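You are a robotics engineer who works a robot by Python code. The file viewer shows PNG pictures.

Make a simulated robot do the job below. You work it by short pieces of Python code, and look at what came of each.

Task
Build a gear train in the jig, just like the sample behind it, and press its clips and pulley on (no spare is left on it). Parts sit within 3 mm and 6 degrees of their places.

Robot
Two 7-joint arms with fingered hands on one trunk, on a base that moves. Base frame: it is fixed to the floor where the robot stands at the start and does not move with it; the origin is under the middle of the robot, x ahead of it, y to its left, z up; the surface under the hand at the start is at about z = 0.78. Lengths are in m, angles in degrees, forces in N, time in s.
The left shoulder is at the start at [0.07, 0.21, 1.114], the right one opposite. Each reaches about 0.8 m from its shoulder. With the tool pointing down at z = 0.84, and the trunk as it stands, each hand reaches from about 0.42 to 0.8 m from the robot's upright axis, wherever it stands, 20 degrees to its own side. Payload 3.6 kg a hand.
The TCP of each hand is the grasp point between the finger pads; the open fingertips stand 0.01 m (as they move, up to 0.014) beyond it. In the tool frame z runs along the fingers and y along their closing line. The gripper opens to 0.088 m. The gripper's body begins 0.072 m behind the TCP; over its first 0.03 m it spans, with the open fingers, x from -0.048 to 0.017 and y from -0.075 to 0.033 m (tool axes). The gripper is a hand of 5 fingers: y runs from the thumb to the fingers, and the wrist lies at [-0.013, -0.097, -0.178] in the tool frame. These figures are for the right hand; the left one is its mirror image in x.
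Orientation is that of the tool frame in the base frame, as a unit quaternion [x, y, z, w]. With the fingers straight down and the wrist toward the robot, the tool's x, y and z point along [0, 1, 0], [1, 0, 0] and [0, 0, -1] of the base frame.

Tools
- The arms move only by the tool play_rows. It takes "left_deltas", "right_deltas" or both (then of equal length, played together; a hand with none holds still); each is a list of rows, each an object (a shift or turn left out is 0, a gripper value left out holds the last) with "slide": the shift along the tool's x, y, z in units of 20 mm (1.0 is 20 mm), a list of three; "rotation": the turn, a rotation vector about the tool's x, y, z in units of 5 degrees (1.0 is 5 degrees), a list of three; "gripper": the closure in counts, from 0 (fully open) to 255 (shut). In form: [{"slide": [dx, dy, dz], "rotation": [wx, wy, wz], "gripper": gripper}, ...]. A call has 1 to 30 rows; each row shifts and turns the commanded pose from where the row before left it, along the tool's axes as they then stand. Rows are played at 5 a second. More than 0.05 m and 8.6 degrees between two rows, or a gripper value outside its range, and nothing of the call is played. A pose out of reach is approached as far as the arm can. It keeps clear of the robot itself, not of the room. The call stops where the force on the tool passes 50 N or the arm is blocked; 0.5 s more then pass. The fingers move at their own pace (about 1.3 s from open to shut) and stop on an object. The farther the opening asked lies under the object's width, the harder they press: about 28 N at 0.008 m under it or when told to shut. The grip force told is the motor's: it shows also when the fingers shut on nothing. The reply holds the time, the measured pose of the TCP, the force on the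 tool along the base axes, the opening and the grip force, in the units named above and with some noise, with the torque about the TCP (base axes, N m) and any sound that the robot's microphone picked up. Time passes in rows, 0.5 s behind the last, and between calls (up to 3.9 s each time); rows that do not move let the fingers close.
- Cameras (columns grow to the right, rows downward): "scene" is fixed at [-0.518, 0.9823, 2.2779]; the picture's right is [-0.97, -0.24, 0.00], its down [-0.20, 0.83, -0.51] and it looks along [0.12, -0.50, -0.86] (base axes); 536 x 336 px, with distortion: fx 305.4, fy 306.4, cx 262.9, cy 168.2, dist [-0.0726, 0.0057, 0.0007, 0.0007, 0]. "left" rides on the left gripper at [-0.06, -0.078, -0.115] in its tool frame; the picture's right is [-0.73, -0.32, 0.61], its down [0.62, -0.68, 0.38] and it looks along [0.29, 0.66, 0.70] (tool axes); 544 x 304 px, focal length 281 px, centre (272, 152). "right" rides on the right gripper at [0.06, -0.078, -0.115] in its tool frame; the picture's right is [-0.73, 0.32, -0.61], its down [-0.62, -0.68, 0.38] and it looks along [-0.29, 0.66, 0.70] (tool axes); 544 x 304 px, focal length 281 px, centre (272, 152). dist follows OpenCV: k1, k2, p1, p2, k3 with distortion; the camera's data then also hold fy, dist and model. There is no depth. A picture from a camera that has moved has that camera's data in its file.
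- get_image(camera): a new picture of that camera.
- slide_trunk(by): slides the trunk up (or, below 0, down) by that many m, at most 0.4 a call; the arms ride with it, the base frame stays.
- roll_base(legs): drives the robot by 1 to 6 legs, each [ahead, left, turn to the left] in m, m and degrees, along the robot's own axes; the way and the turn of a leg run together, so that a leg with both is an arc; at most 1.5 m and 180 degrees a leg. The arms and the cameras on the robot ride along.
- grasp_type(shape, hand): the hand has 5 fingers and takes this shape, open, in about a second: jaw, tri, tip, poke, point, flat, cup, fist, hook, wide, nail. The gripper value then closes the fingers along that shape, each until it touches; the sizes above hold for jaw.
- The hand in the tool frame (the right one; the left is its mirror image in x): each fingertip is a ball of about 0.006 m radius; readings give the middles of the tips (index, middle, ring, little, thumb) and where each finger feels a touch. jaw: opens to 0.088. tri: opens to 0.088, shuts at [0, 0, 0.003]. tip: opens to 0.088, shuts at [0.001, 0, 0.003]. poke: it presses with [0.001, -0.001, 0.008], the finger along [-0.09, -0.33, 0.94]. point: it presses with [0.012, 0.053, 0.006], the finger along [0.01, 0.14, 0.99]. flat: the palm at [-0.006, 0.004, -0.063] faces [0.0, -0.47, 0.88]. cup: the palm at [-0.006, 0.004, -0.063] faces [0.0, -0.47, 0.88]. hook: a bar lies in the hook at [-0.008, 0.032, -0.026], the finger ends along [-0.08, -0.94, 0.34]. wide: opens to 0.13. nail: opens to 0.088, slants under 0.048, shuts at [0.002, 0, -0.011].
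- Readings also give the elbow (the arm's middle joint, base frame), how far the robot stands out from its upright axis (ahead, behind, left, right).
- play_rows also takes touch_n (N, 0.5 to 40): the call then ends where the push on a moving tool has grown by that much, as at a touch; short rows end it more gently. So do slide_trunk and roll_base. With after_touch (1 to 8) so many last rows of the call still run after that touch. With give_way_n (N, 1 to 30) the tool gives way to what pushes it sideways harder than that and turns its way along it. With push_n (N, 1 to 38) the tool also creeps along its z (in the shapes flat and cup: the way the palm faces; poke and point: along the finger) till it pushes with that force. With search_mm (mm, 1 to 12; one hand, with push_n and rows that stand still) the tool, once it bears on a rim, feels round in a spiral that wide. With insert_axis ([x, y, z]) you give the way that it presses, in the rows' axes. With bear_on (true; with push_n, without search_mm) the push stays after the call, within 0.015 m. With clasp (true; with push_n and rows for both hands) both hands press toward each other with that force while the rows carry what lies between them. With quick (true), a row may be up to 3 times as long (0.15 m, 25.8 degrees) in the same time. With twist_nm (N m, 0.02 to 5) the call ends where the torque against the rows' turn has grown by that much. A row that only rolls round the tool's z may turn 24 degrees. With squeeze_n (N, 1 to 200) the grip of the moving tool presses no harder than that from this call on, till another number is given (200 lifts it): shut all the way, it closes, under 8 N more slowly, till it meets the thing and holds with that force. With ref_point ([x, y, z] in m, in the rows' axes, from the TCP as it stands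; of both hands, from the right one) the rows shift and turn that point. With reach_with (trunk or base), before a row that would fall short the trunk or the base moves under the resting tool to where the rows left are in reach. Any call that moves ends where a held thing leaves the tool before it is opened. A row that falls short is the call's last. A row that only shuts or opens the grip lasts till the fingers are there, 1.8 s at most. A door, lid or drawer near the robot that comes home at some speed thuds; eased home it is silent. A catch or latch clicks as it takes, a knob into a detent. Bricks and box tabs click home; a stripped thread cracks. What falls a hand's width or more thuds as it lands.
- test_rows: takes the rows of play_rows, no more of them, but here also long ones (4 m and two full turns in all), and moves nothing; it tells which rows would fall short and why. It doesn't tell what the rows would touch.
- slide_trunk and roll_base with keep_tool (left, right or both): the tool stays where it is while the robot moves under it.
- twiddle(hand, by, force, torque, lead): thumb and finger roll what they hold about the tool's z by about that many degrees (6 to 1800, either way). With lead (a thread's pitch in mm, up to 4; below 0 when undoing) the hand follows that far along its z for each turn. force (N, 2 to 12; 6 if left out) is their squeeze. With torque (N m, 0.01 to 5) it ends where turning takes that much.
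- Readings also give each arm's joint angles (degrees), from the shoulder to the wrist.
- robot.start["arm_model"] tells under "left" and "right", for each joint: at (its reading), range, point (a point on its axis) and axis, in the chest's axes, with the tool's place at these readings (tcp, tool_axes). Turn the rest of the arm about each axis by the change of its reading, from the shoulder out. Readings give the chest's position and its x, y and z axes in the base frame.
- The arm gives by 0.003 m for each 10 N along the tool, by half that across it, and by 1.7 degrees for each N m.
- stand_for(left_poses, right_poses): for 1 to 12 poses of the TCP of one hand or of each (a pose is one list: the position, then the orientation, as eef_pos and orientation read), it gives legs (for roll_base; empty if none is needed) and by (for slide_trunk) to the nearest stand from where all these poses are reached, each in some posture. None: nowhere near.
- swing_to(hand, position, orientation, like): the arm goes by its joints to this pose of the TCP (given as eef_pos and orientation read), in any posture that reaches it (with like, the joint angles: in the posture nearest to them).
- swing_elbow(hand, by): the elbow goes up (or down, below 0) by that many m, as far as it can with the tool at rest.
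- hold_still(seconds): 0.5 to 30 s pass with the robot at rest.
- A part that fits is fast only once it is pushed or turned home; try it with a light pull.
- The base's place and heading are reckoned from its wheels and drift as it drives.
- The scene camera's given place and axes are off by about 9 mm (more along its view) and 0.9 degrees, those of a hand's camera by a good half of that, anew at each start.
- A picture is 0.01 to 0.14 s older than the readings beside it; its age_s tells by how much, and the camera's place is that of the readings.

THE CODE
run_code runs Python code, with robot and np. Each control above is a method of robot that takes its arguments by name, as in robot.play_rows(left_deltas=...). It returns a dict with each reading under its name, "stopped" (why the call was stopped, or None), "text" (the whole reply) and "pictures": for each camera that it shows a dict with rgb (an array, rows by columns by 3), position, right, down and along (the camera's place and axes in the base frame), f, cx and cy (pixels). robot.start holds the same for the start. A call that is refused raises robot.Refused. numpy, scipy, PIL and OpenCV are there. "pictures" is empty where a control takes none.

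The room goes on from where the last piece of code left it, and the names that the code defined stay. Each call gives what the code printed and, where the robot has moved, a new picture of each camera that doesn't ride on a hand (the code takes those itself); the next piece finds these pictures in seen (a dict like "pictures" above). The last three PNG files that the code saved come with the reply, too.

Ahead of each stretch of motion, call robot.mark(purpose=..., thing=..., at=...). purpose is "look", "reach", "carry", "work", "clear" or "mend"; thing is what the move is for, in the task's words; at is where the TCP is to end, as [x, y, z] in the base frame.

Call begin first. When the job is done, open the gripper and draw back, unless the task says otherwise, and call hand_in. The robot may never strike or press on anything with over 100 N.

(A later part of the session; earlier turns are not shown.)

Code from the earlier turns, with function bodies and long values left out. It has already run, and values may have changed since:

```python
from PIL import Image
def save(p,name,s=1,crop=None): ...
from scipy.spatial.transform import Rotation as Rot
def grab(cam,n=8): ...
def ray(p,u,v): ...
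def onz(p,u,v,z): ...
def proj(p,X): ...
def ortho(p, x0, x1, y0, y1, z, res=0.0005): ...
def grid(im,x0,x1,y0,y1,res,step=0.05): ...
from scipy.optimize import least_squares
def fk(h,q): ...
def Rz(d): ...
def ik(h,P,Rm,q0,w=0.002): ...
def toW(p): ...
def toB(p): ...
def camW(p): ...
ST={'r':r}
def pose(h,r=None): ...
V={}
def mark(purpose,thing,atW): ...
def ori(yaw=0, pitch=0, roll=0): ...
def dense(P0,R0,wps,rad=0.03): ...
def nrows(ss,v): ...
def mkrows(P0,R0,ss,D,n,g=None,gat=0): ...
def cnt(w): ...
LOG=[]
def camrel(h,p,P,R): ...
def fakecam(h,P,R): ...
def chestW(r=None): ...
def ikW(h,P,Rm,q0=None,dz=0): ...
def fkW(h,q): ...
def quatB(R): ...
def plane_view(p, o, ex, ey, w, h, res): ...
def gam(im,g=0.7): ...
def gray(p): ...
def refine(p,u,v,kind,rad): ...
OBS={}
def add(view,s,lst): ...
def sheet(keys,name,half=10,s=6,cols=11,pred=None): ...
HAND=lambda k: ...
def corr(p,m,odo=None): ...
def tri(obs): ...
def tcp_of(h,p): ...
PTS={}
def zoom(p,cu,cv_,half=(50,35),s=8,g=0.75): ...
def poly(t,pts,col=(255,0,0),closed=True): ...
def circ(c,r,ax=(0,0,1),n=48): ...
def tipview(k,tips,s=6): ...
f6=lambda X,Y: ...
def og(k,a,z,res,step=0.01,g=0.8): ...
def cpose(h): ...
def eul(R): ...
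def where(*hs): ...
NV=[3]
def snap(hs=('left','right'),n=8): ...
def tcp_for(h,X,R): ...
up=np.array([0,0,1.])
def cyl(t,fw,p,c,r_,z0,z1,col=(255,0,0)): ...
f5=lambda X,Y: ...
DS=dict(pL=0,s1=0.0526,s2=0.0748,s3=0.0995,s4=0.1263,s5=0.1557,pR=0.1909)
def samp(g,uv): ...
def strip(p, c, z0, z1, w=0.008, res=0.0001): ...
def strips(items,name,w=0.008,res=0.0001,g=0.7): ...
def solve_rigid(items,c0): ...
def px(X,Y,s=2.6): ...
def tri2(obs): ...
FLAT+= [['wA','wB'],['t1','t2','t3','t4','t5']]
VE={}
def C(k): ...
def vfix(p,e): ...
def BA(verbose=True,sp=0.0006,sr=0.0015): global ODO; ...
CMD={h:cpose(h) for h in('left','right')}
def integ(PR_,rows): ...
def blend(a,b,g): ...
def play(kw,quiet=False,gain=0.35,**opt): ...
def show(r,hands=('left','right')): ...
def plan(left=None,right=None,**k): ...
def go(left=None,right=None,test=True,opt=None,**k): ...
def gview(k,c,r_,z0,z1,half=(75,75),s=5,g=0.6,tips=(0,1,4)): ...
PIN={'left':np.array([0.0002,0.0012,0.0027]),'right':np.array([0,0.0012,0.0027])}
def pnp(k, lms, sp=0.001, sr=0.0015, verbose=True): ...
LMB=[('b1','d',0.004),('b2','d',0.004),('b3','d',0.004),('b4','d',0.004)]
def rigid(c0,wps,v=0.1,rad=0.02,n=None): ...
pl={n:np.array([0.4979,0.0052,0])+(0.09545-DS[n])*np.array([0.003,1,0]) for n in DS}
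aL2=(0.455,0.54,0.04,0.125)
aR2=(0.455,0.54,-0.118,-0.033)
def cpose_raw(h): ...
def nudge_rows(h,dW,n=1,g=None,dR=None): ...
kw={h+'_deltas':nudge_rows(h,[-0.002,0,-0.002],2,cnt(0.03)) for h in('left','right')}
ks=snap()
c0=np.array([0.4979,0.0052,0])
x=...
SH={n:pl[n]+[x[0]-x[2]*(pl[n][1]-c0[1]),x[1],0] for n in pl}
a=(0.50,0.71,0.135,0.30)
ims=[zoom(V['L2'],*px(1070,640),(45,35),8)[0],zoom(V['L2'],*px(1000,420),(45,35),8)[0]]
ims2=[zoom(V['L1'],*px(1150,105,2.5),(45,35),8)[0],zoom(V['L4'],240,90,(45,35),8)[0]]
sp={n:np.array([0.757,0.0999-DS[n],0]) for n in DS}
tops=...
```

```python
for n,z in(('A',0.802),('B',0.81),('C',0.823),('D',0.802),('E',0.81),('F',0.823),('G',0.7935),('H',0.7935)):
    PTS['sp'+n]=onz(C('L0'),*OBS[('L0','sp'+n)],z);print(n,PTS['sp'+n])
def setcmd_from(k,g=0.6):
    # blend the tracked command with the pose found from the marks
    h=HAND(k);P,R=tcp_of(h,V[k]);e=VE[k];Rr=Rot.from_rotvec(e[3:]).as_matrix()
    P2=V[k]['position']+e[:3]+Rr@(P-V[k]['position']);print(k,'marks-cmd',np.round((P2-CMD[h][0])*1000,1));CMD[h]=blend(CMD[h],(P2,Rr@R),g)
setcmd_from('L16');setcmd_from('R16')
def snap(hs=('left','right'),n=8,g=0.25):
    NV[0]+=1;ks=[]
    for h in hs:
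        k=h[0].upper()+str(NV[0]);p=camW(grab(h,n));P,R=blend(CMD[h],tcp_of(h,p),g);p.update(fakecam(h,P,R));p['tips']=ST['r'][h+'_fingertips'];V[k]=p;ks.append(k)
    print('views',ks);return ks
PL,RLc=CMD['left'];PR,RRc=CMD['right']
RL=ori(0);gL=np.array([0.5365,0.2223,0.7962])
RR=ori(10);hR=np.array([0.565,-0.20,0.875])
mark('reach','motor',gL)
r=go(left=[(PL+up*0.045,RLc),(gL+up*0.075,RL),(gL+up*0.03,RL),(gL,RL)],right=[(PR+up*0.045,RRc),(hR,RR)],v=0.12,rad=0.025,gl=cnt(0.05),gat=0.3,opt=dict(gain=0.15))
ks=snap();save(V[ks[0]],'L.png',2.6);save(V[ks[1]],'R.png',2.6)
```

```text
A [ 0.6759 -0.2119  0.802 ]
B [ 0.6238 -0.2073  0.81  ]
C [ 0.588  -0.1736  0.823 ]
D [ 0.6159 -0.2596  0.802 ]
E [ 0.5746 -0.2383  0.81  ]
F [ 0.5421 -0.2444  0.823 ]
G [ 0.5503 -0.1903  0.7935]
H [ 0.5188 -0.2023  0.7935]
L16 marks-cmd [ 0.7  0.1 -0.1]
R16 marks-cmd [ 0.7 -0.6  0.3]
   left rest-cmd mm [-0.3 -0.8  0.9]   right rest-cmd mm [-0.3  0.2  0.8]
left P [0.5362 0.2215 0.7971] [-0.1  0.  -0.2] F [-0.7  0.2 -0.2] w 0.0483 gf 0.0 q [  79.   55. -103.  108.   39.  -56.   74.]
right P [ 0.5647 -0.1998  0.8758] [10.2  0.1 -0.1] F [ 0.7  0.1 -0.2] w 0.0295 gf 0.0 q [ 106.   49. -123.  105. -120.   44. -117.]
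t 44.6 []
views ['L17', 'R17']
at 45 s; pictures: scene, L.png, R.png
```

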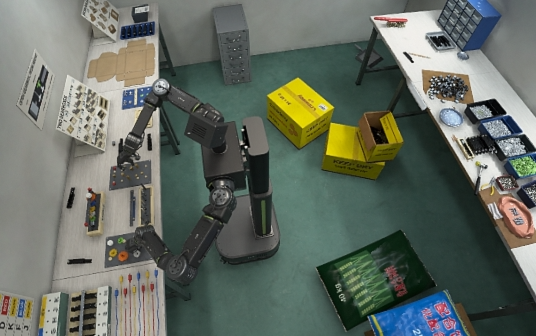

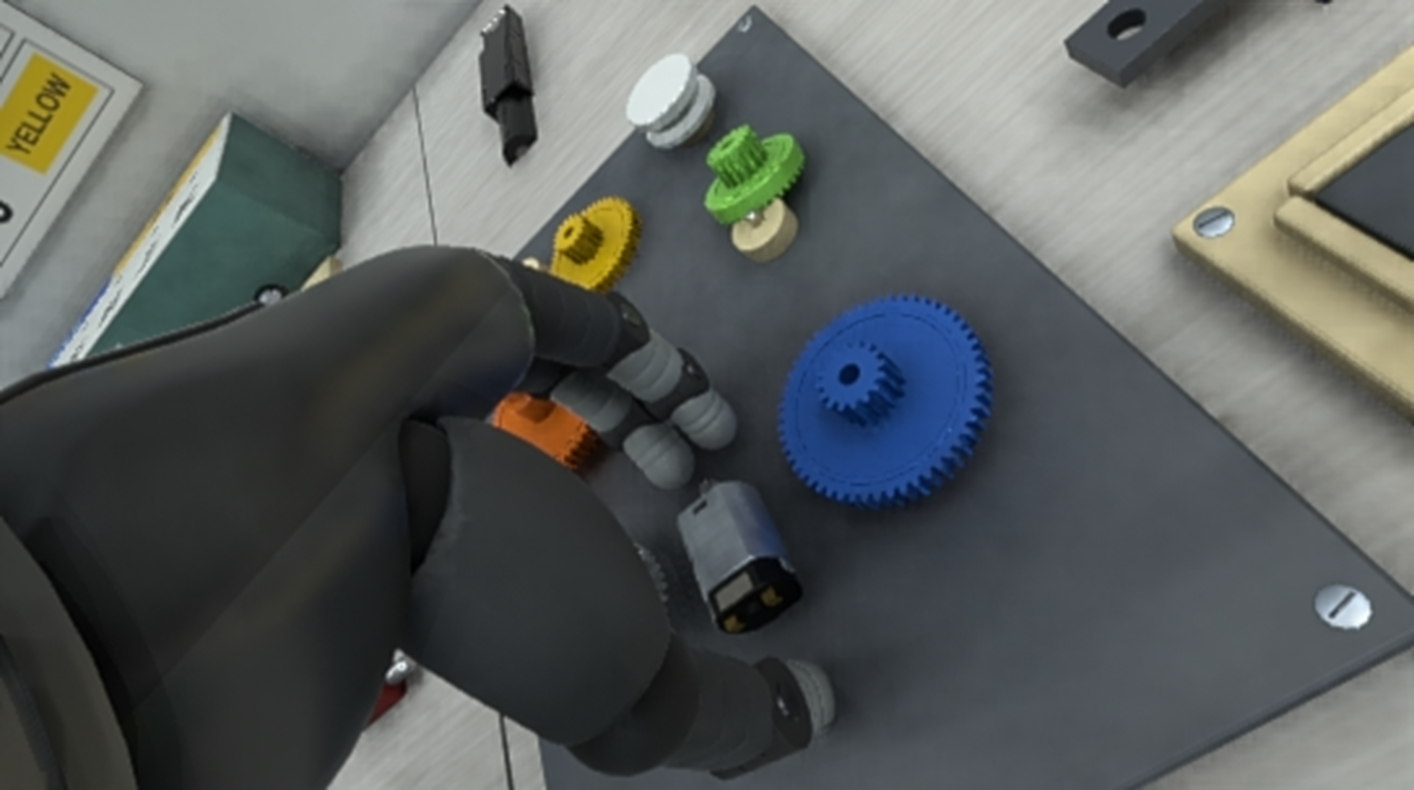

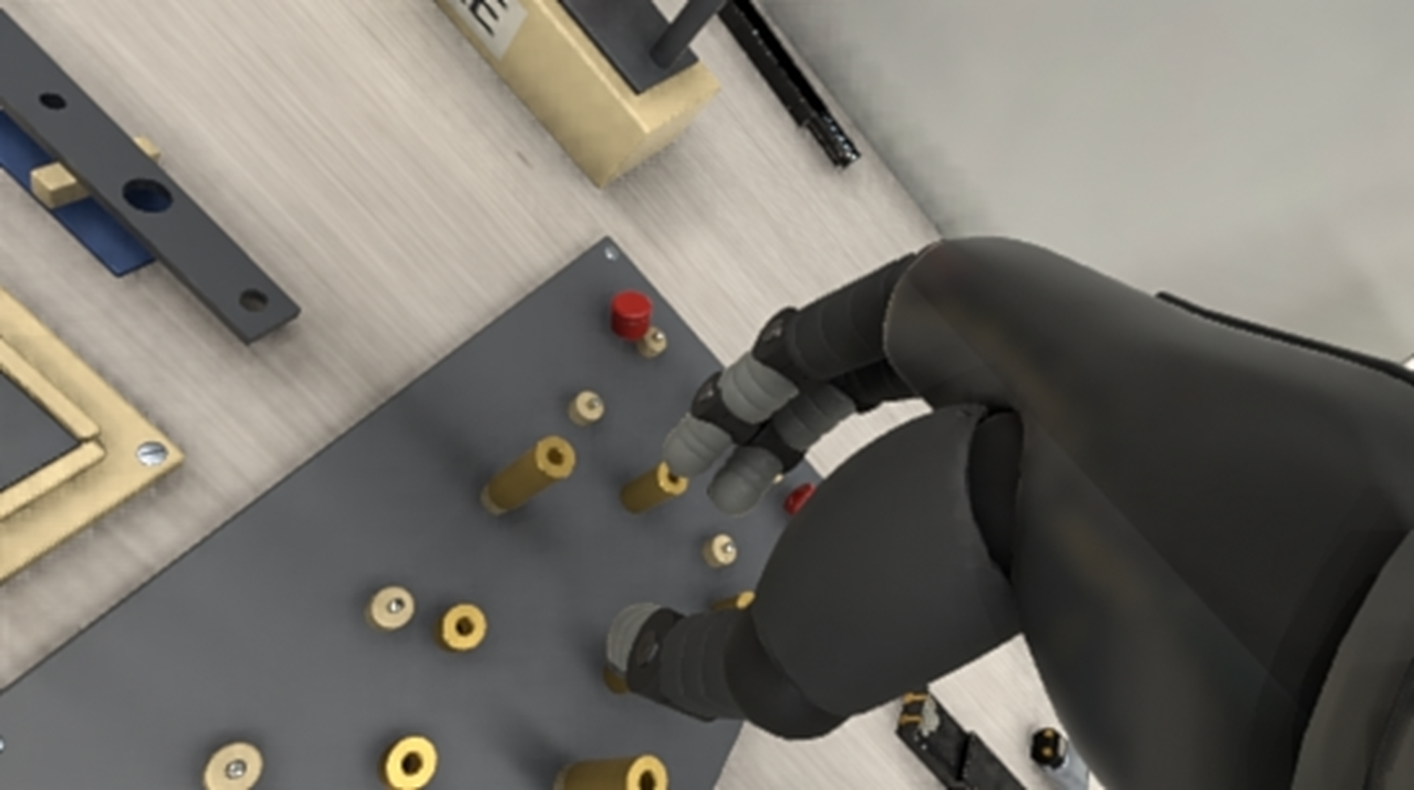

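```python
add('L17',2.6,[('mLfr',744,24,'n',0),('jfl',1213,221,'n',0),('bL',1126,24,'n',0),('blue',849,374,'d',5),('mLcfr',753,5,'n',0),('yellow',571,229,'d',2.5)])
add('R17',2.6,[('b4',53,101,'d',7),('b5',147,195,'n',0),('bR',253,300,'n',0),('jfr',151,453,'n',0),('mRfl',611,253,'n',0),('mRcfl',607,236,'n',0),('Snr',640,92,'n',0),('spC',555,457,'d',3.5),('spG',464,626,'d',4.5),('spH',411,763,'d',5),('spF',648,775,'d',4.5)])
FLAT[-3]=['jnr','jfl','jfr'] if FLAT[-3]==['jnr','jfl'] else FLAT[-3]
BA(False)
print({n:PTS[n] for n in('spC','spF','spG','spH','jfr','jfl','blue','mRfl')},VE['L17'],VE['R17'])
strips([('R17',PTS['sp'+n],0.77,0.835) for n in 'CBGH']+[('L0',PTS['sp'+n],0.77,0.835) for n in 'ADBE'],'o1.png',w=0.009)
Image.fromarray(np.hstack([og('L17',(0.50,0.58,0.18,0.26),0.80,0.00012),gview('L17',(0.534,0.2223),0.01,0.785,0.80,half=(66.7,66.7),s=5)])).save('o2.png')
```

```text
rms px 0.22163593780822274 mount [-2.7 -2.4 -0.7  4.7 -1.   2.2  0.3 -1.4 -0.4 -0.2  5.   1.3  2.8 -6.5  2.6] sd [0.5 0.5 0.8 1.9 1.6 1.3 0.5 0.5 0.8 1.7 1.9 1.4 1.  0.9 2.2]
worst [(('L4', 'cnl'), [-1.1, 0.1]), (('R1', 'cnl'), [0.4, 1.0]), (('L0', 'cnr'), [-0.9, -0.5]), (('L0', 'Snr'), [-0.6, 0.8]), (('R1', 's1'), [-0.1, -0.8]), (('R3', 'Snr'), [0.2, 0.8])]
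tips [[0.7, -0.5], [-0.8, 1.8], [0.1, -0.8], [2.9, -0.1]]
{'spC': array([ 0.5874, -0.1728,  0.8253]), 'spF': array([ 0.5421, -0.2431,  0.8253]), 'spG': array([ 0.5502, -0.1896,  0.7956]), 'spH': array([ 0.5185, -0.2008,  0.7983]), 'jfr': array([ 0.5327, -0.1075,  0.7885]), 'jfl': array([0.5335, 0.118 , 0.7886]), 'blue': array([0.5428, 0.1799, 0.8068]), 'mRfl': array([ 0.6981, -0.1373,  0.786 ])} [-0.      0.0002 -0.0001 -0.0005  0.0019 -0.0006] [-0.0003  0.0001  0.0003  0.0007  0.0011 -0.0003]
at 45 s; pictures: o1.png, o2.png
```

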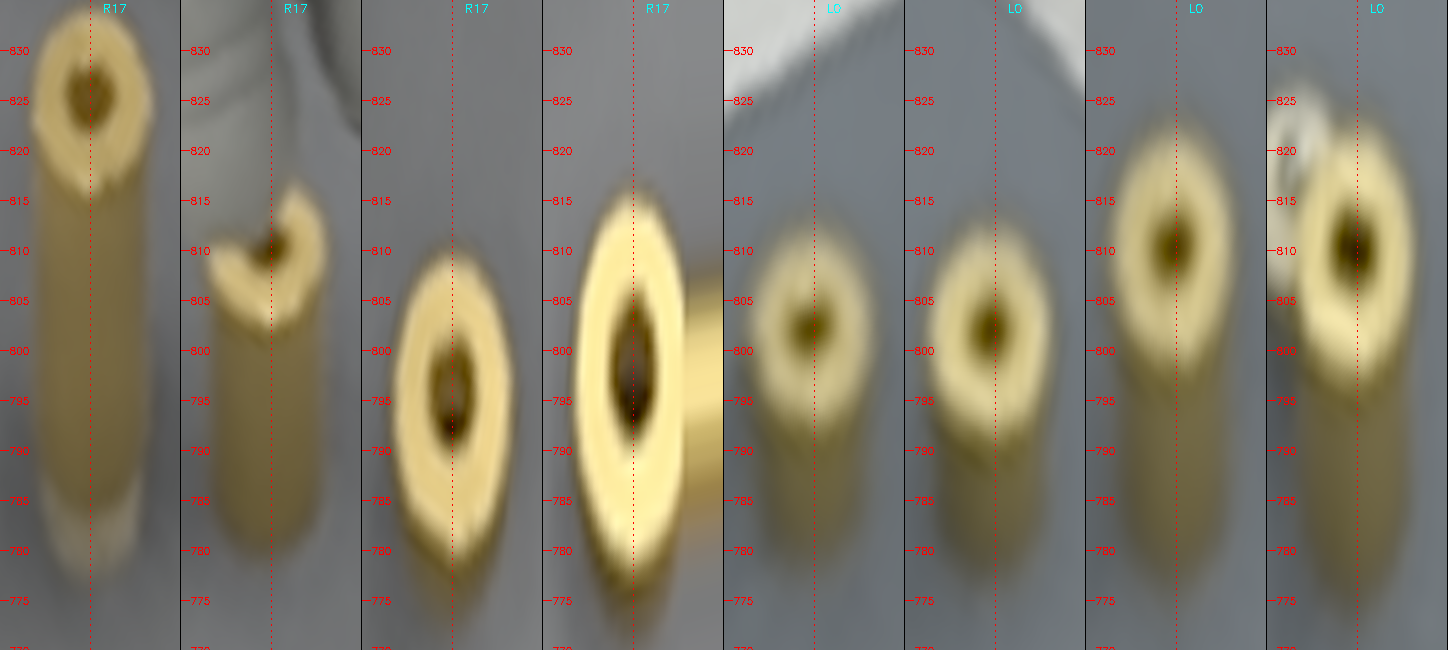

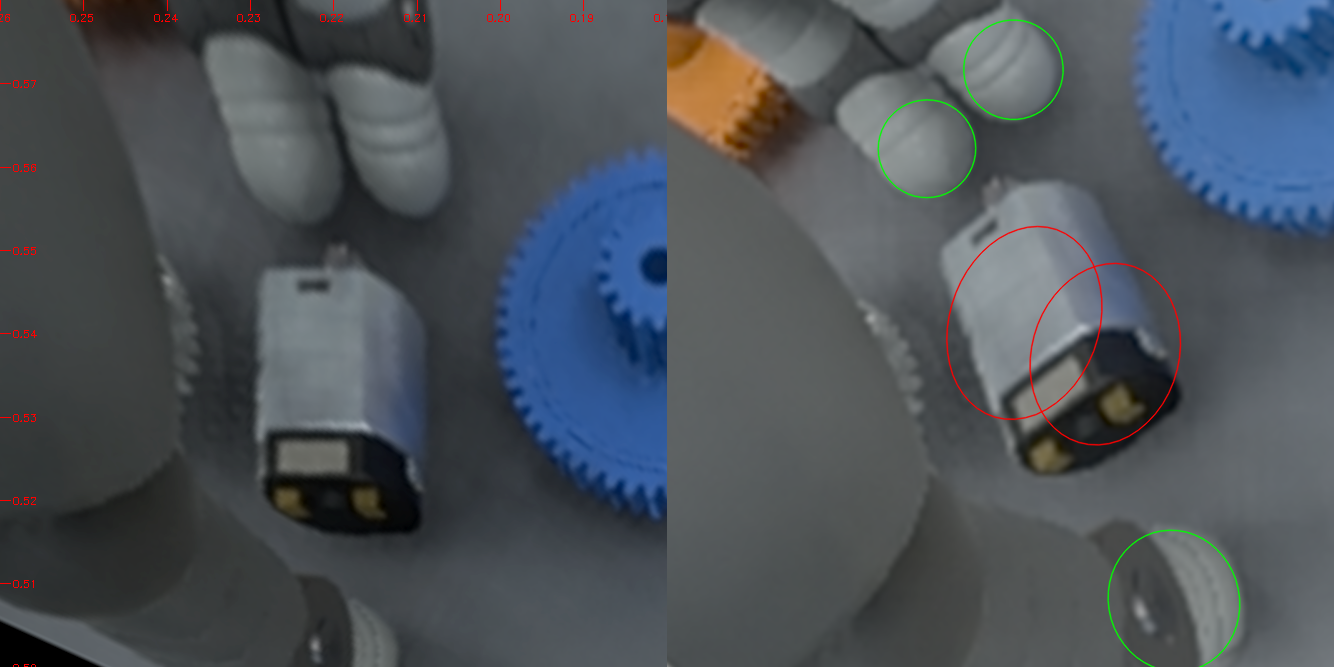

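```python
r=play({'left_deltas':nudge_rows('left',[-0.001,0.0003,0],1,255)},squeeze_n=5,gain=0.15)
ks=snap(['left']);Image.fromarray(np.hstack([og(ks[0],(0.50,0.58,0.18,0.26),0.80,0.00012),gview(ks[0],(0.534,0.2223),0.0001,0.785,0.80,half=(66.7,66.7),s=5)])).save('o2.png')
for P,o in[((0.497,0.24,0.797),(-90,0,0)),((0.497,0.24,0.797),(0,0,28)),((0.4985,0.076,0.808),(0,0,28)),((0.4985,0.076,0.90),(0,0,28))]:
    print(np.round(ikW('left',P,ori(*o))[0]),ikW('left',P,ori(*o))[1:])
```

```text
left rest-cmd mm [0.6 0.2 0.7]
left P [0.5361 0.2227 0.7971] [-0.1  0.1 -0.2] F [ 0.1 -0.   0.2] w 0.0229 gf 3.0 q [  79.   55. -103.  108.   39.  -56.   74.]
   tips [[-0.0074, 0.0173, 0.004], [0.007, 0.0158, 0.0035], [-0.0006, -0.0196, 0.0018]] touch [[-0.0048, 0.0151, 0.003], [0.0054, 0.0135, 0.0032], None, None, [0.0001, -0.0148, 0.0022]]
t 46.5 []
views ['L18']
[ 69.  56. -86.  84. 117. -61. -75.] (np.float64(1.5585945958893825e-06), np.float64(0.004447664380179143), np.float64(19.96022718944822))
[  99.   39. -133.  115.   36.  -76.   87.] (np.float64(4.977048671735206e-06), np.float64(0.010751011160723344), np.float64(4.967618356440042))
[ 107.    1. -139.  102.   62.  -72.  102.] (np.float64(2.3803470529334183e-06), np.float64(0.008701724204217413), np.float64(8.484603508292196))
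[ 123.    2. -137.  108.   74.  -70.   96.] (np.float64(1.4398622995335085e-06), np.float64(0.006700249747733037), np.float64(10.493149657146887))
at 46 s; pictures: scene, o2.png
```

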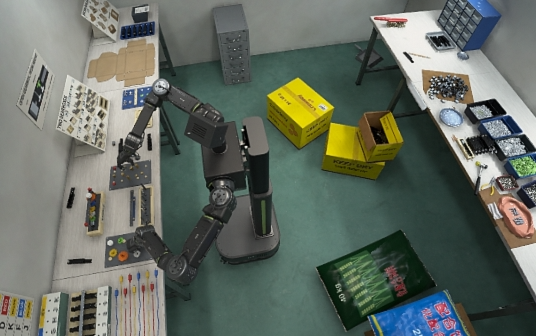

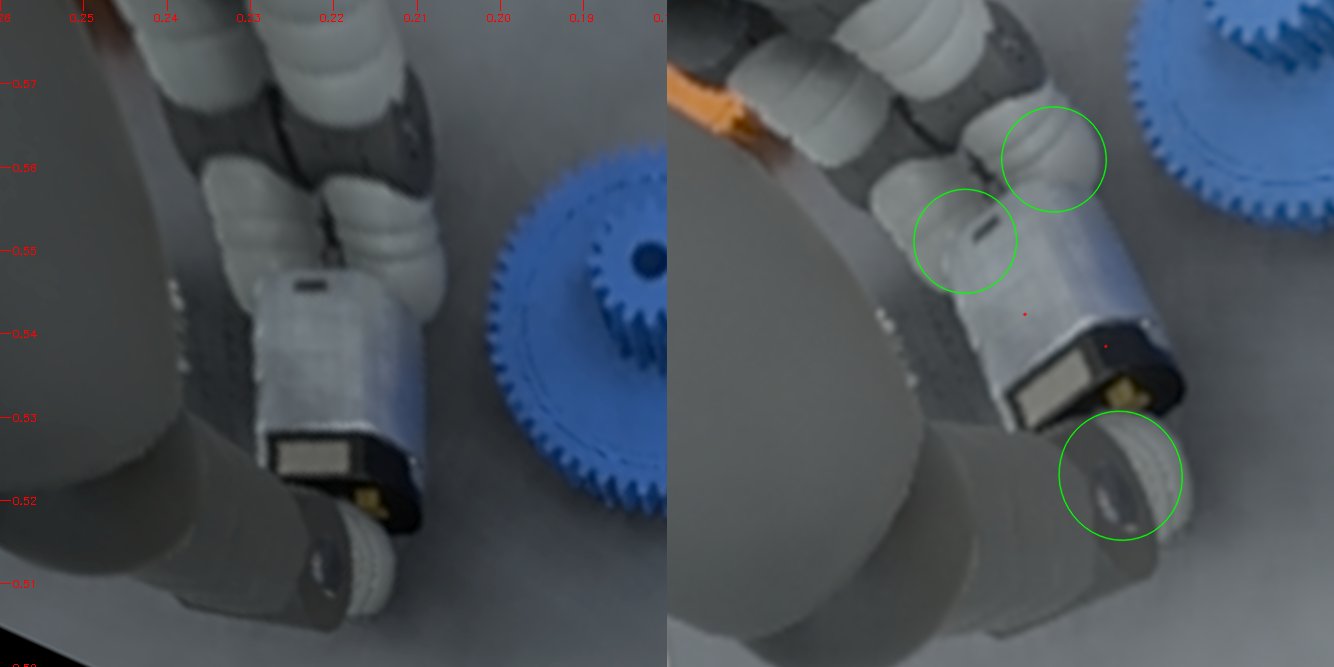

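```python
P,R=CMD['left'];dest=np.array([0.495,0.232,P[2]+0.0003])
mark('carry','motor',dest)
r=go(left=[(P+[-0.002,0,0.014],R),(np.array([0.51,0.225,P[2]+0.016]),ori(-25)),(dest+up*0.014,ori(-92)),(dest,ori(-92))],v=0.16,rad=0.012,opt=dict(gain=0.15))
ks=snap(['left'])
Image.fromarray(np.hstack([og(ks[0],(0.455,0.535,0.19,0.27),0.80,0.00012),gview(ks[0],dest,0.0001,0.785,0.80,half=(66.7,66.7),s=5)])).save('o2.png')
```

```text
left rest-cmd mm [-0.6 -0.8 -0.4]
left P [0.4944 0.2312 0.7963] [-91.6  -0.   -0. ] F [-0.2  0.6 -0.3] w 0.024 gf 4.7 q [ 78.  56. -99.  86. 122. -56. -77.]
   tips [[-0.0064, 0.016, 0.0028], [0.0071, 0.0151, 0.003], [0.0013, -0.0204, 0.0026]] touch [[-0.004, 0.0159, 0.0017], [0.0047, 0.0136, 0.0027], None, None, [0.0006, -0.0153, 0.0019]]
t 51.5 []
views ['L19']
at 51 s; pictures: scene, o2.png
```

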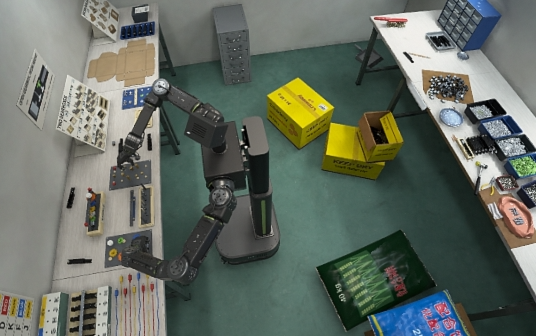

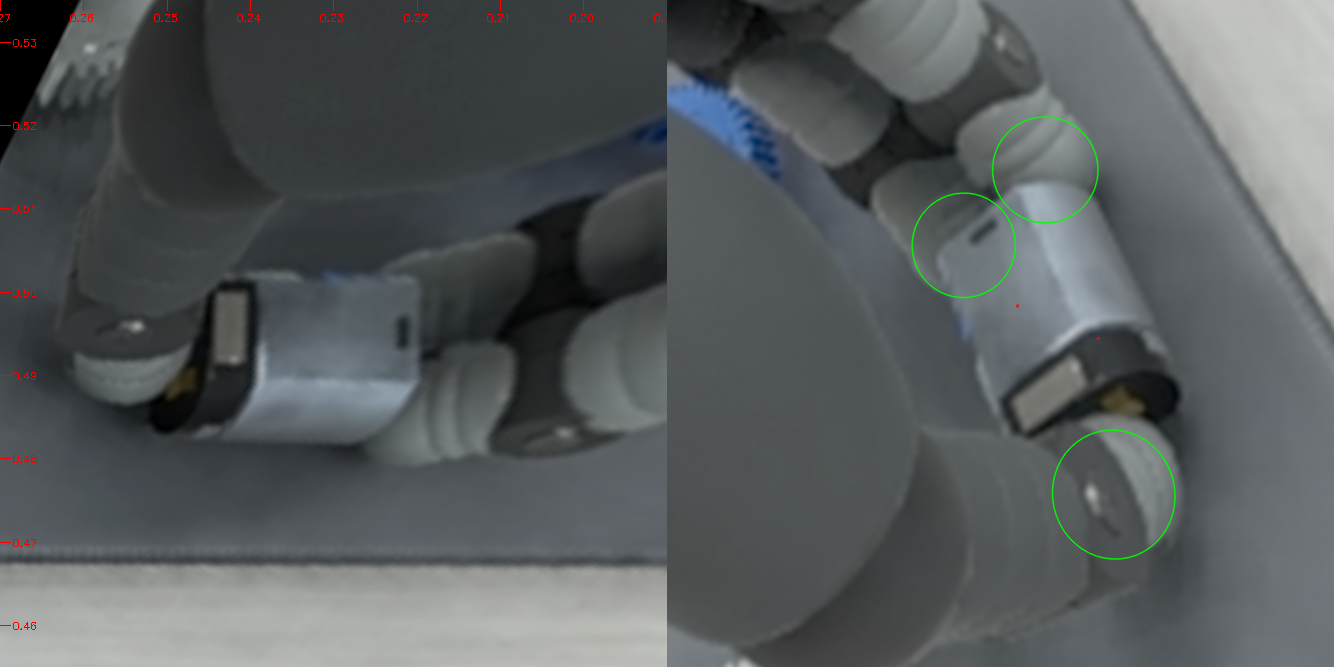

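```python
mark('reach','motor',(0.4953,0.231,0.797))
RL=ori(-0.5,0,28);PIN['left']=np.array([0,0,0.0027])
gL=tcp_for('left',(0.4953,0.231,0.7955),RL);P,R=CMD['left']
kw=plan(left=[(P+up*0.028,R),(gL+up*0.028,RL),(gL,RL)],v=0.2,rad=0.015)
kw['left_deltas']=[{'gripper':cnt(0.04)}]+kw['left_deltas']
t=robot.test_rows(**kw)['text'];print(len(kw['left_deltas']),t.split('\n')[0])
if t.startswith('every'):
    r=play(kw,gain=0.15);ks=snap(['left'])
    Image.fromarray(np.hstack([og(ks[0],(0.455,0.535,0.19,0.27),0.80,0.00012),gview(ks[0],dest,0.0001,0.785,0.80,half=(66.7,66.7),s=5)])).save('o2.png');save(V[ks[0]],'L.png',2)
```

```text
20 every row is in reach
   left rest-cmd mm [-0.6 -1.5  1.1]
left P [0.4947 0.2282 0.799 ] [-0.4 28.1  0.4] F [-0.3 -1.   2.6] w 0.0402 gf 0.1 q [  96.   39. -129.  116.   35.  -80.   86.]
   tips [[-0.0074, 0.025, 0.0034], [0.0077, 0.0251, 0.0027], [-0.0006, -0.0271, 0.0019]] touch [[-0.0102, 0.0274, 0.0103], None, None, None, None]
t 57.0 []
views ['L20']
at 57 s; pictures: scene, o2.png, L.png
```

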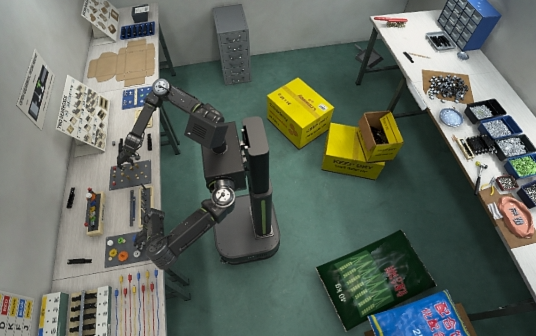

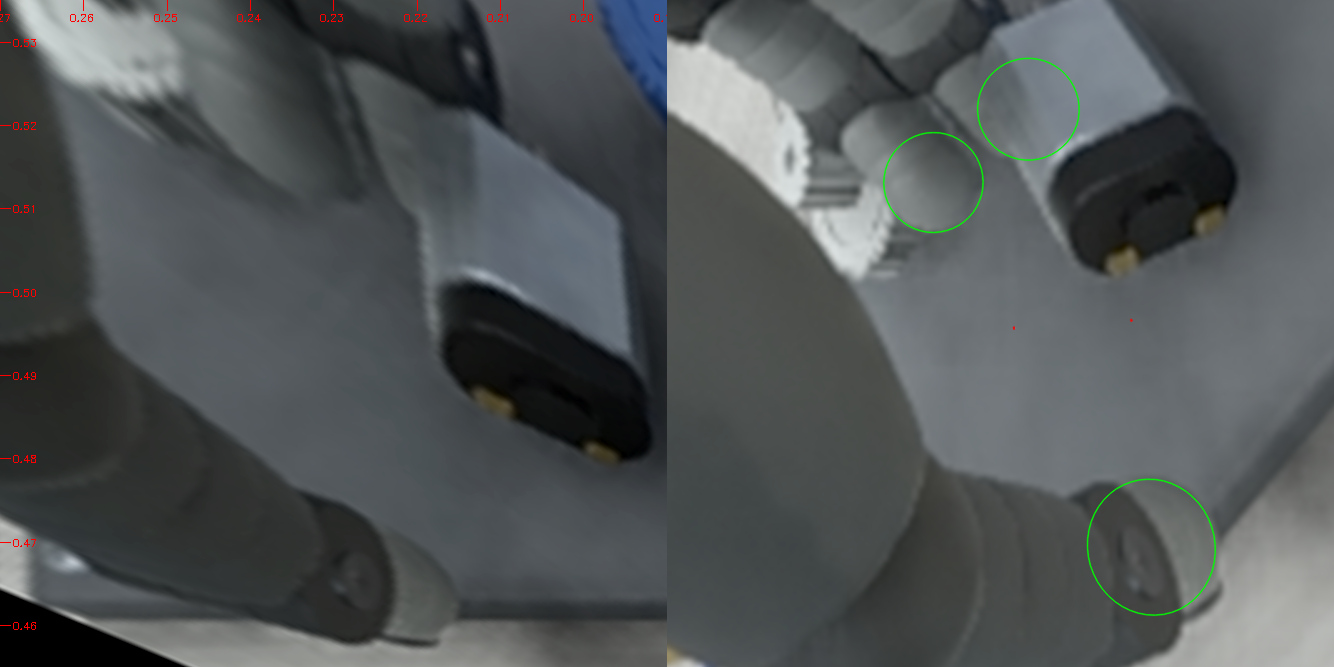

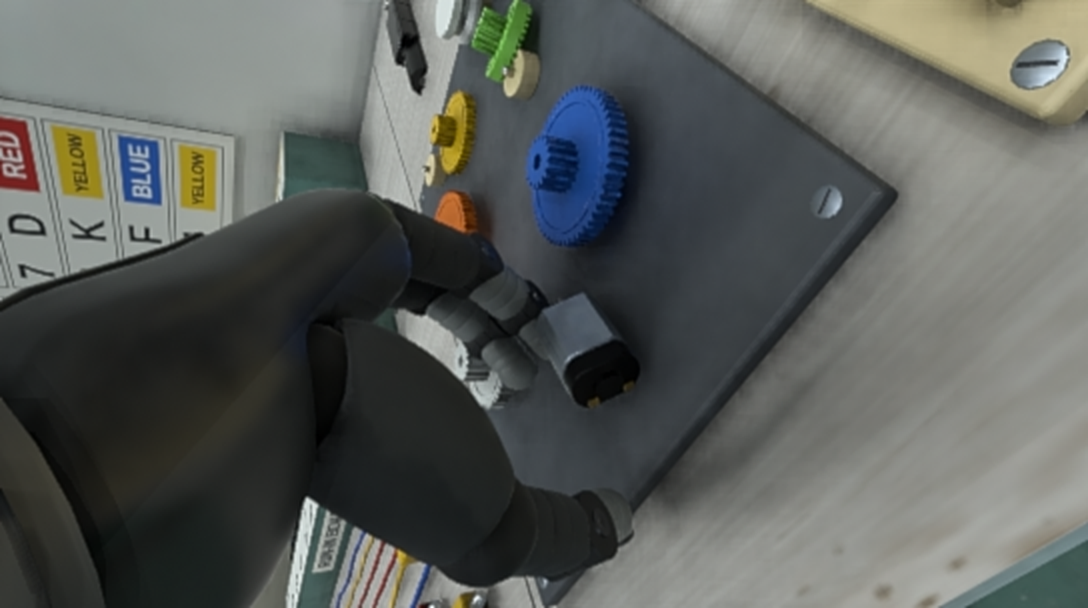

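```python
p=C('L20');t,fw,bw=zoom(p,295,175,(45,40),12,0.55)
def motor_wire(c,Rm):
    # motor frame: x along the shaft, y across the round sides, z toward the label
    a=np.linspace(-np.arcsin(.75),np.arcsin(.75),9);sec=np.r_[np.c_[np.cos(a),np.sin(a)],np.c_[-np.cos(a),-np.sin(a)]]*0.01
    L=[]
    for x in(-0.0125,-0.0075,0.0125): L.append((np.c_[np.full(len(sec),x),sec]@Rm.T+c,True))
    for i in(0,8,9,17): L.append((np.array([[-0.0125,*sec[i]],[0.0125,*sec[i]]])@Rm.T+c,False))
    L.append((np.array([[0.0125,0,0],[0.02,0,0]])@Rm.T+c,False))
    L.append((np.array([[-0.012,-0.004,0.0075],[-0.008,-0.004,0.0075],[-0.008,0.004,0.0075],[-0.012,0.004,0.0075]])@Rm.T+c,True))
    return L
def draw_motor(t,fw,p,c,Rm,col=(255,0,0)):
    for pts,cl in motor_wire(c,Rm): poly(t,fw(proj(p,pts)),col,cl)
g5=lambda X,Y:np.array([272-66.7+(X-667+.5)/5,215-66.7+(Y+.5)/5])
b=onz(p,*g5(1158,215),0.795);print(b)
Rm=Rot.from_euler('x',-90,degrees=True).as_matrix()
t2=t.copy();draw_motor(t2,fw,p,b+[0.0135,0,0],Rm)
Image.fromarray(np.hstack([t[:,200:950],t2[:,200:950]])).save('o1.png');print(p['position'],LOG[-1].split('\n')[-3:])
```

```text
[0.4907 0.2088 0.795 ]
[0.4178 0.1216 0.8737] ['stands out: [0.623, 0.267, 0.46, 0.503]', 'chest position: [-0.1882, 0.2855, 1.1167]', 'chest axes: [[0.9113, 0.4118, -0.0027], [-0.4118, 0.9113, 0.0003], [0.0026, 0.0009, 1.0]]']
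at 57 s; pictures: o1.png
```

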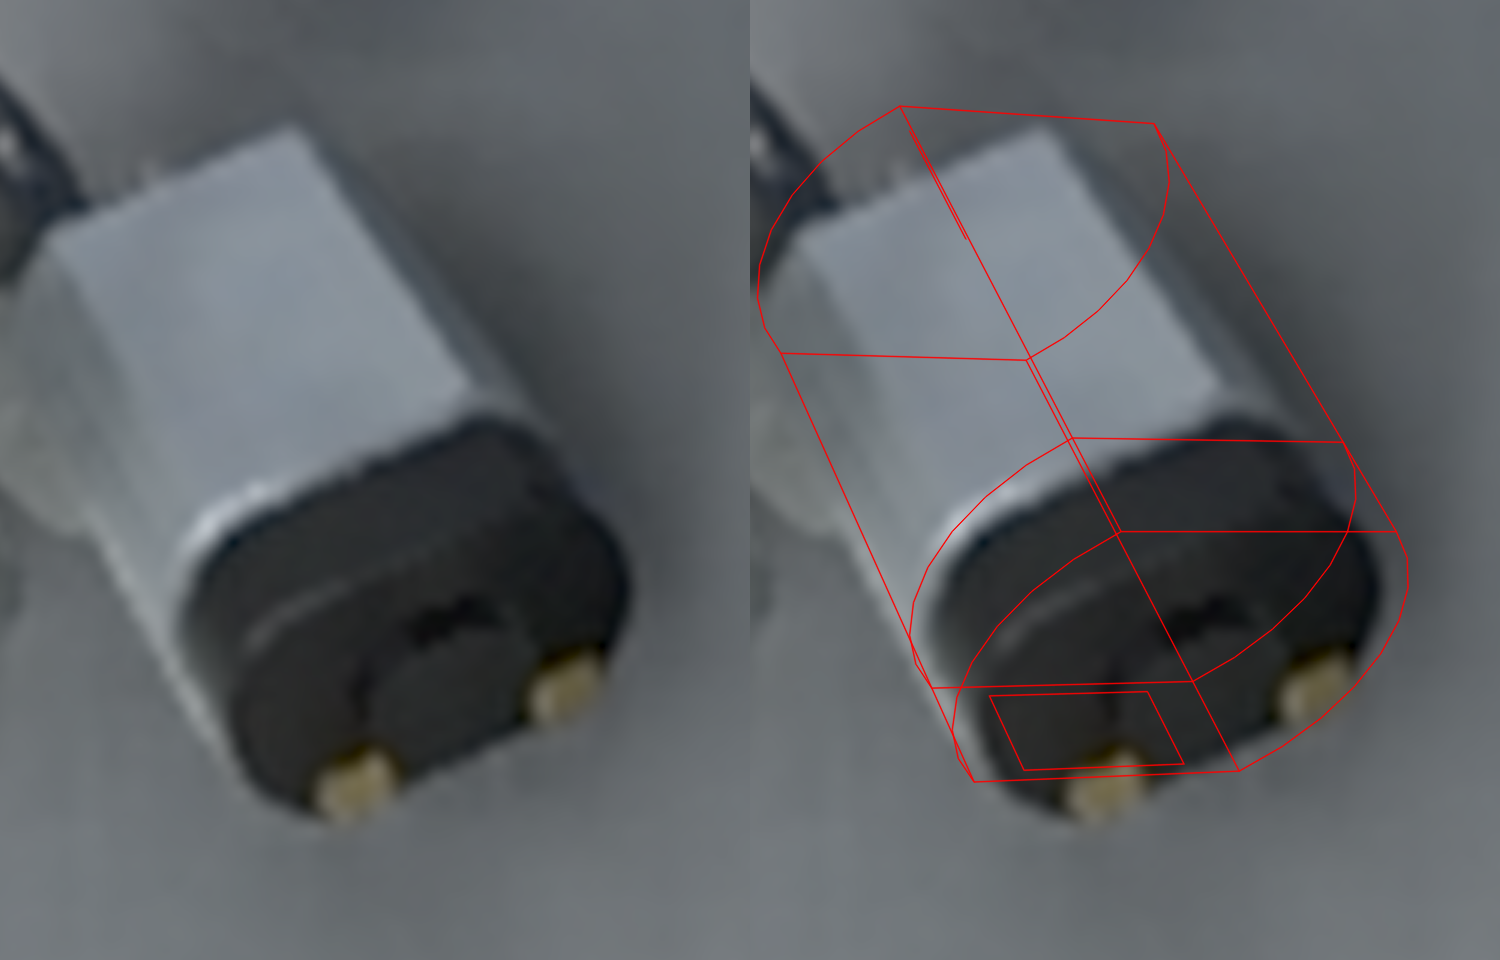

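```python
uv=np.array([bw((X+200,Y)) for X,Y in[(48,238),(297,125),(215,512),(472,385),(357,788),(567,692)]])
M=np.array([[0.0125,-0.0063,-0.0075],[0.0125,0.0063,-0.0075],[-0.0072,-0.0063,-0.0075],[-0.0072,0.0063,-0.0075],[-0.014,-0.0048,0.004],[-0.014,0.0048,0.004]])
def fm(x):
    Rm=Rot.from_euler('ZYX',x[3:],degrees=True).as_matrix();return (proj(p,M@Rm.T+x[:3])-uv).ravel()
s=least_squares(fm,[0.503,0.209,0.795,0,0,-110],x_scale=[.001]*3+[1]*3);print(s.x,np.round(s.fun,1))
Rm=Rot.from_euler('ZYX',s.x[3:],degrees=True).as_matrix();t2=t.copy();draw_motor(t2,fw,p,s.x[:3],Rm)
print(Rm, 'lowest',min(a[:,2].min() for a,c in motor_wire(s.x[:3],Rm)))
Image.fromarray(np.hstack([t[:,:750],t2[:,200:950]])).save('o1.png')
```

```text
[   0.5057    0.2121    0.7931    7.7676    2.0874 -123.8726] [-0.1  0.   0.   0.2 -0.8  0.1  0.8  0.2  0.2 -0.3 -0.2 -0.3]
[[ 0.9902  0.0454 -0.1323]
 [ 0.1351 -0.5563  0.8199]
 [-0.0364 -0.8297 -0.557 ]] lowest 0.7826545124799672
at 57 s; pictures: o1.png
```

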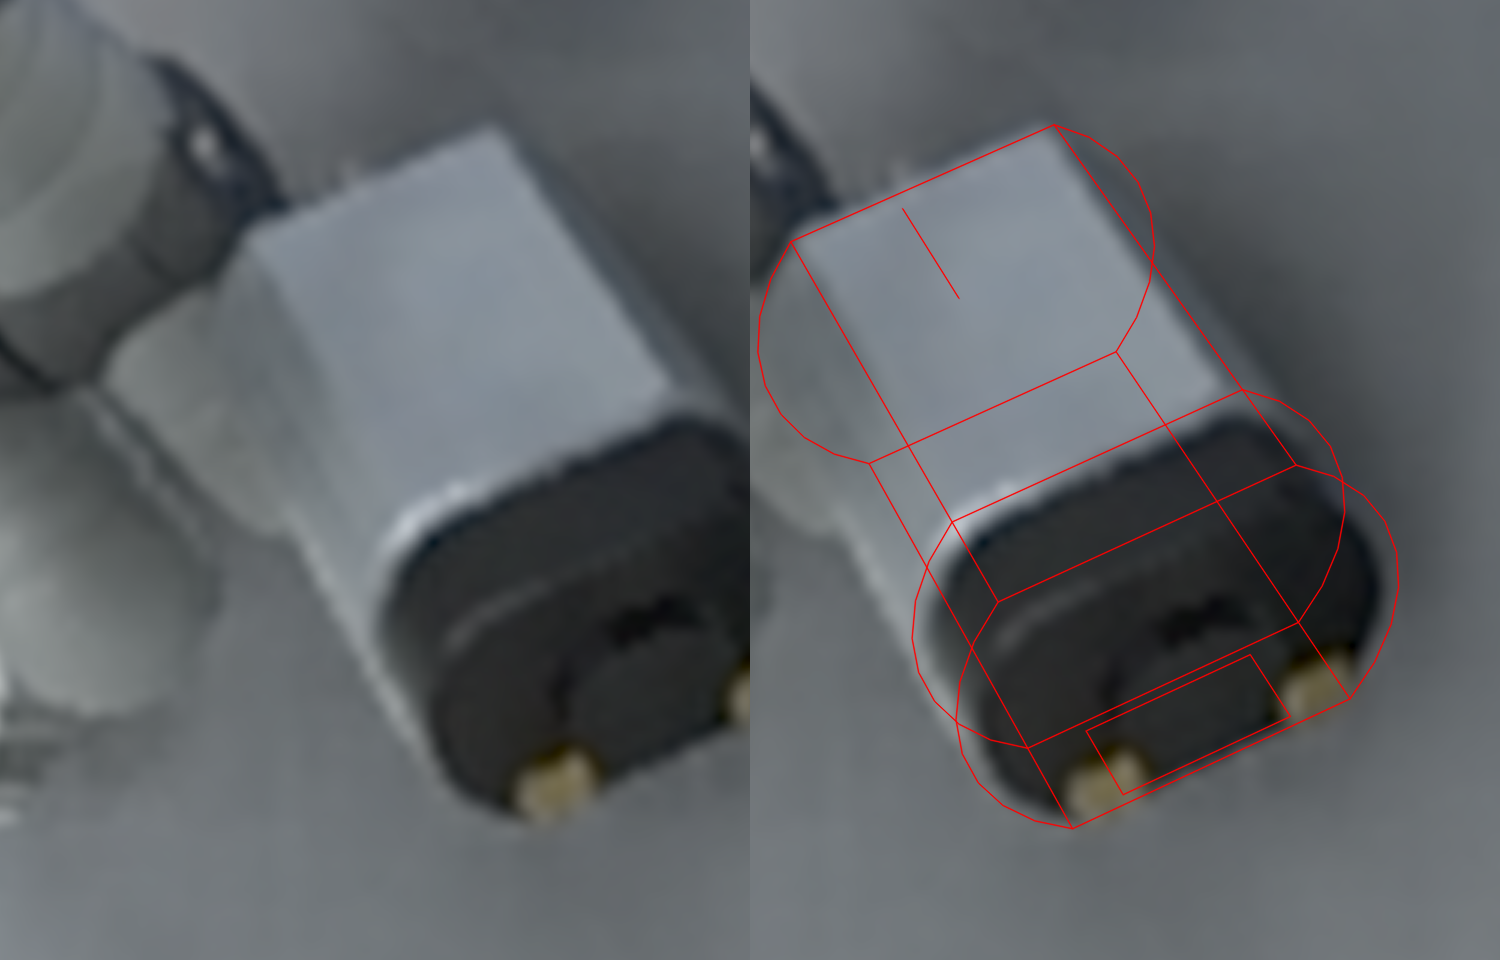

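```python
ITIP=np.array([-0.0072,0.0255,0.003])
P,R=CMD['left'];print('index now',P+R@ITIP)
tgt=np.array([0.502,0.2171,0.8145])-R@ITIP
mark('mend','motor',tgt)
r=go(left=[(P+[0,0.001,0.025],R),(tgt+up*0.002,R),(tgt,R)],v=0.06,rad=0.008,opt=dict(gain=0.15))
ks=snap(['left']);save(V[ks[0]],'L.png',2)
p=C(ks[0]);Mc=np.array([0.5031,0.2094,0.7955]);u,v=proj(p,Mc);t,fw,bw=zoom(p,u,v,(45,40),8,0.55);t2=t.copy();draw_motor(t2,fw,p,Mc,Rm)
Image.fromarray(np.hstack([t,t2])).save('o1.png')
```

```text
index now [0.5207 0.2243 0.792 ]
   left rest-cmd mm [-0.5  0.3 -0.8]
left P [0.4761 0.2226 0.8197] [-0.6 28.1  0.2] F [ 0.4 -0.3  0. ] w 0.0401 gf 0.1 q [ 103.   37. -133.  122.   39.  -81.   90.]
t 58.7 []
views ['L21']
at 59 s; pictures: scene, L.png, o1.png
```

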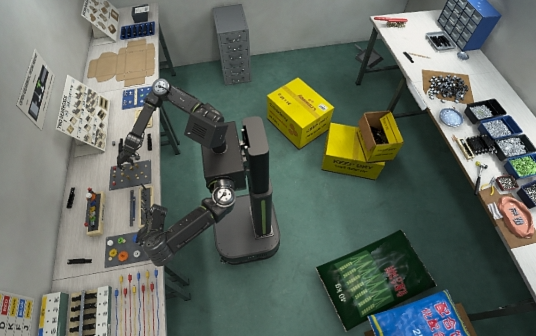

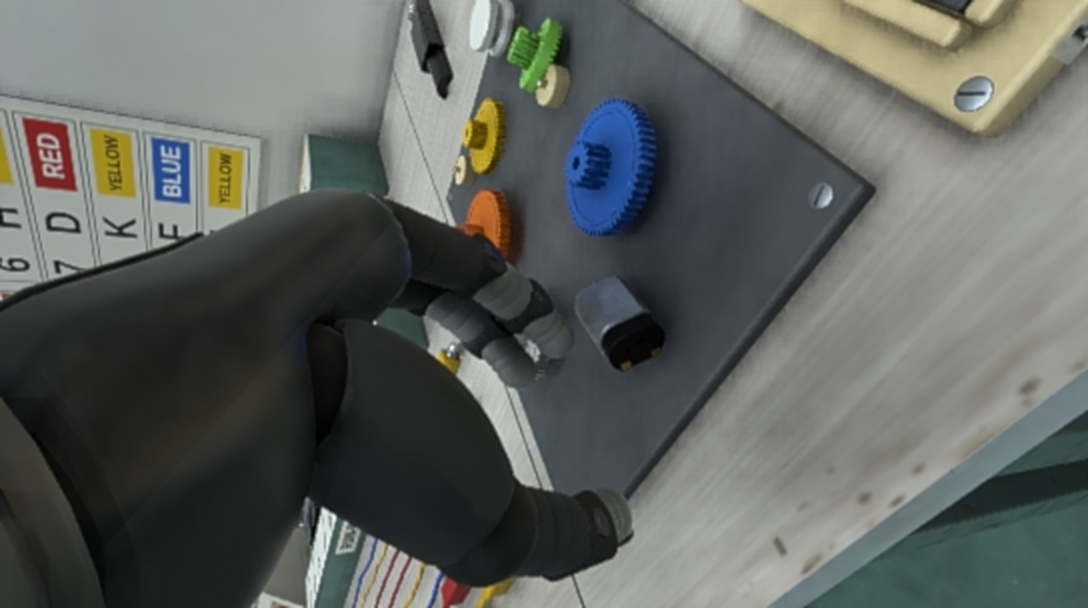

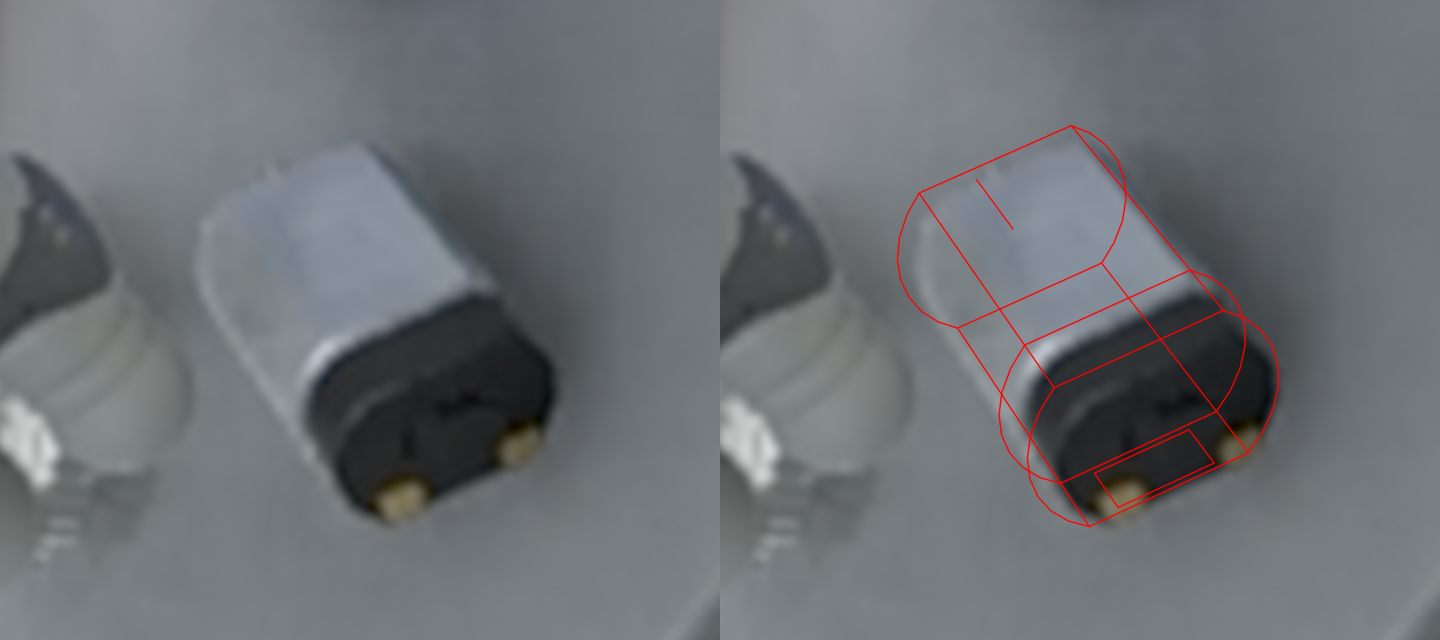

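```python
uv2=np.array([bw(q) for q in[(368,143),(475,273),(318,358),(398,500),(518,447)]]);i2=[1,3,2,4,5]
p20,p21=C('L20'),C('L21')
def fm2(x):
    Rm=Rot.from_euler('ZYX',x[3:6],degrees=True).as_matrix();X=x[6]*M@Rm.T+x[:3]
    return np.r_[(proj(p20,X)-uv).ravel(),(proj(p21,X[i2])-uv2).ravel(),(x[6]-1)/0.03]
s=least_squares(fm2,[0.503,0.209,0.795,8,0,-124,1],x_scale=[.001]*3+[1]*3+[.01]);print(s.x,np.round(s.fun,1))
P,R=CMD['left'];print('index',P+R@ITIP)
```

```text
[   0.503     0.2097    0.7949    7.7748    2.6425 -124.1553    0.9812] [ 0.5  0.3  0.9  0.4 -0.3  0.6  1.6  0.6  0.8  0.4  0.7  0.4 -1.9 -1.1 -1.2  0.1 -0.9 -1.8 -0.3 -0.2 -0.8 -0.3 -0.6]
index [0.5019 0.2171 0.8144]
at 59 s; pictures: none, as the robot has not moved
```

```python
P,R=CMD['left'];dv=np.array([0.135,-0.99,0]);ths=np.radians(np.linspace(0,92,14));ph=np.radians(-27)+0.606*ths
pts=np.array([dv*(0.0098*a+0.0165*np.sin(b))+up*0.0165*np.cos(b) for a,b in zip(ths,ph)])
rows=[{'slide':(R.T@np.array([0,0,-0.0015])/0.02).tolist()}]*2+[{}]*2+[{'slide':(R.T@d/0.02).tolist()} for d in np.diff(pts,axis=0)]
print(pts[-1]-pts[0]);t=robot.test_rows(left_deltas=rows)['text'];print(t.split('\n')[0])
if t.startswith('every'):
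    mark('mend','motor',P+pts[-1]-pts[0]-up*0.005)
    r=play({'left_deltas':rows},push_n=2,insert_axis=(R.T@[0,0,-1.]).tolist())
    ks=snap(['left']);save(V[ks[0]],'L.png',2)
    Image.fromarray(zoom(V[ks[0]],290,175,(60,50),8,0.55)[0]).save('o1.png')
```

```text
[ 0.0042 -0.0309 -0.0002]
every row is in reach

left P [0.4801 0.1914 0.8127] [-0.4 28.2  0.3] F [-0.4  2.   2.2] w 0.0402 gf 0.0 q [ 101.   31. -132.  118.   41.  -82.   93.]
   tips [[-0.0072, 0.0249, 0.0028], [0.0077, 0.0251, 0.0027], [-0.0006, -0.0271, 0.0019]] touch [[-0.0108, 0.0249, 0.006], None, None, None, None]
t 62.6 []
views ['L22']
at 63 s; pictures: scene, L.png, o1.png
```

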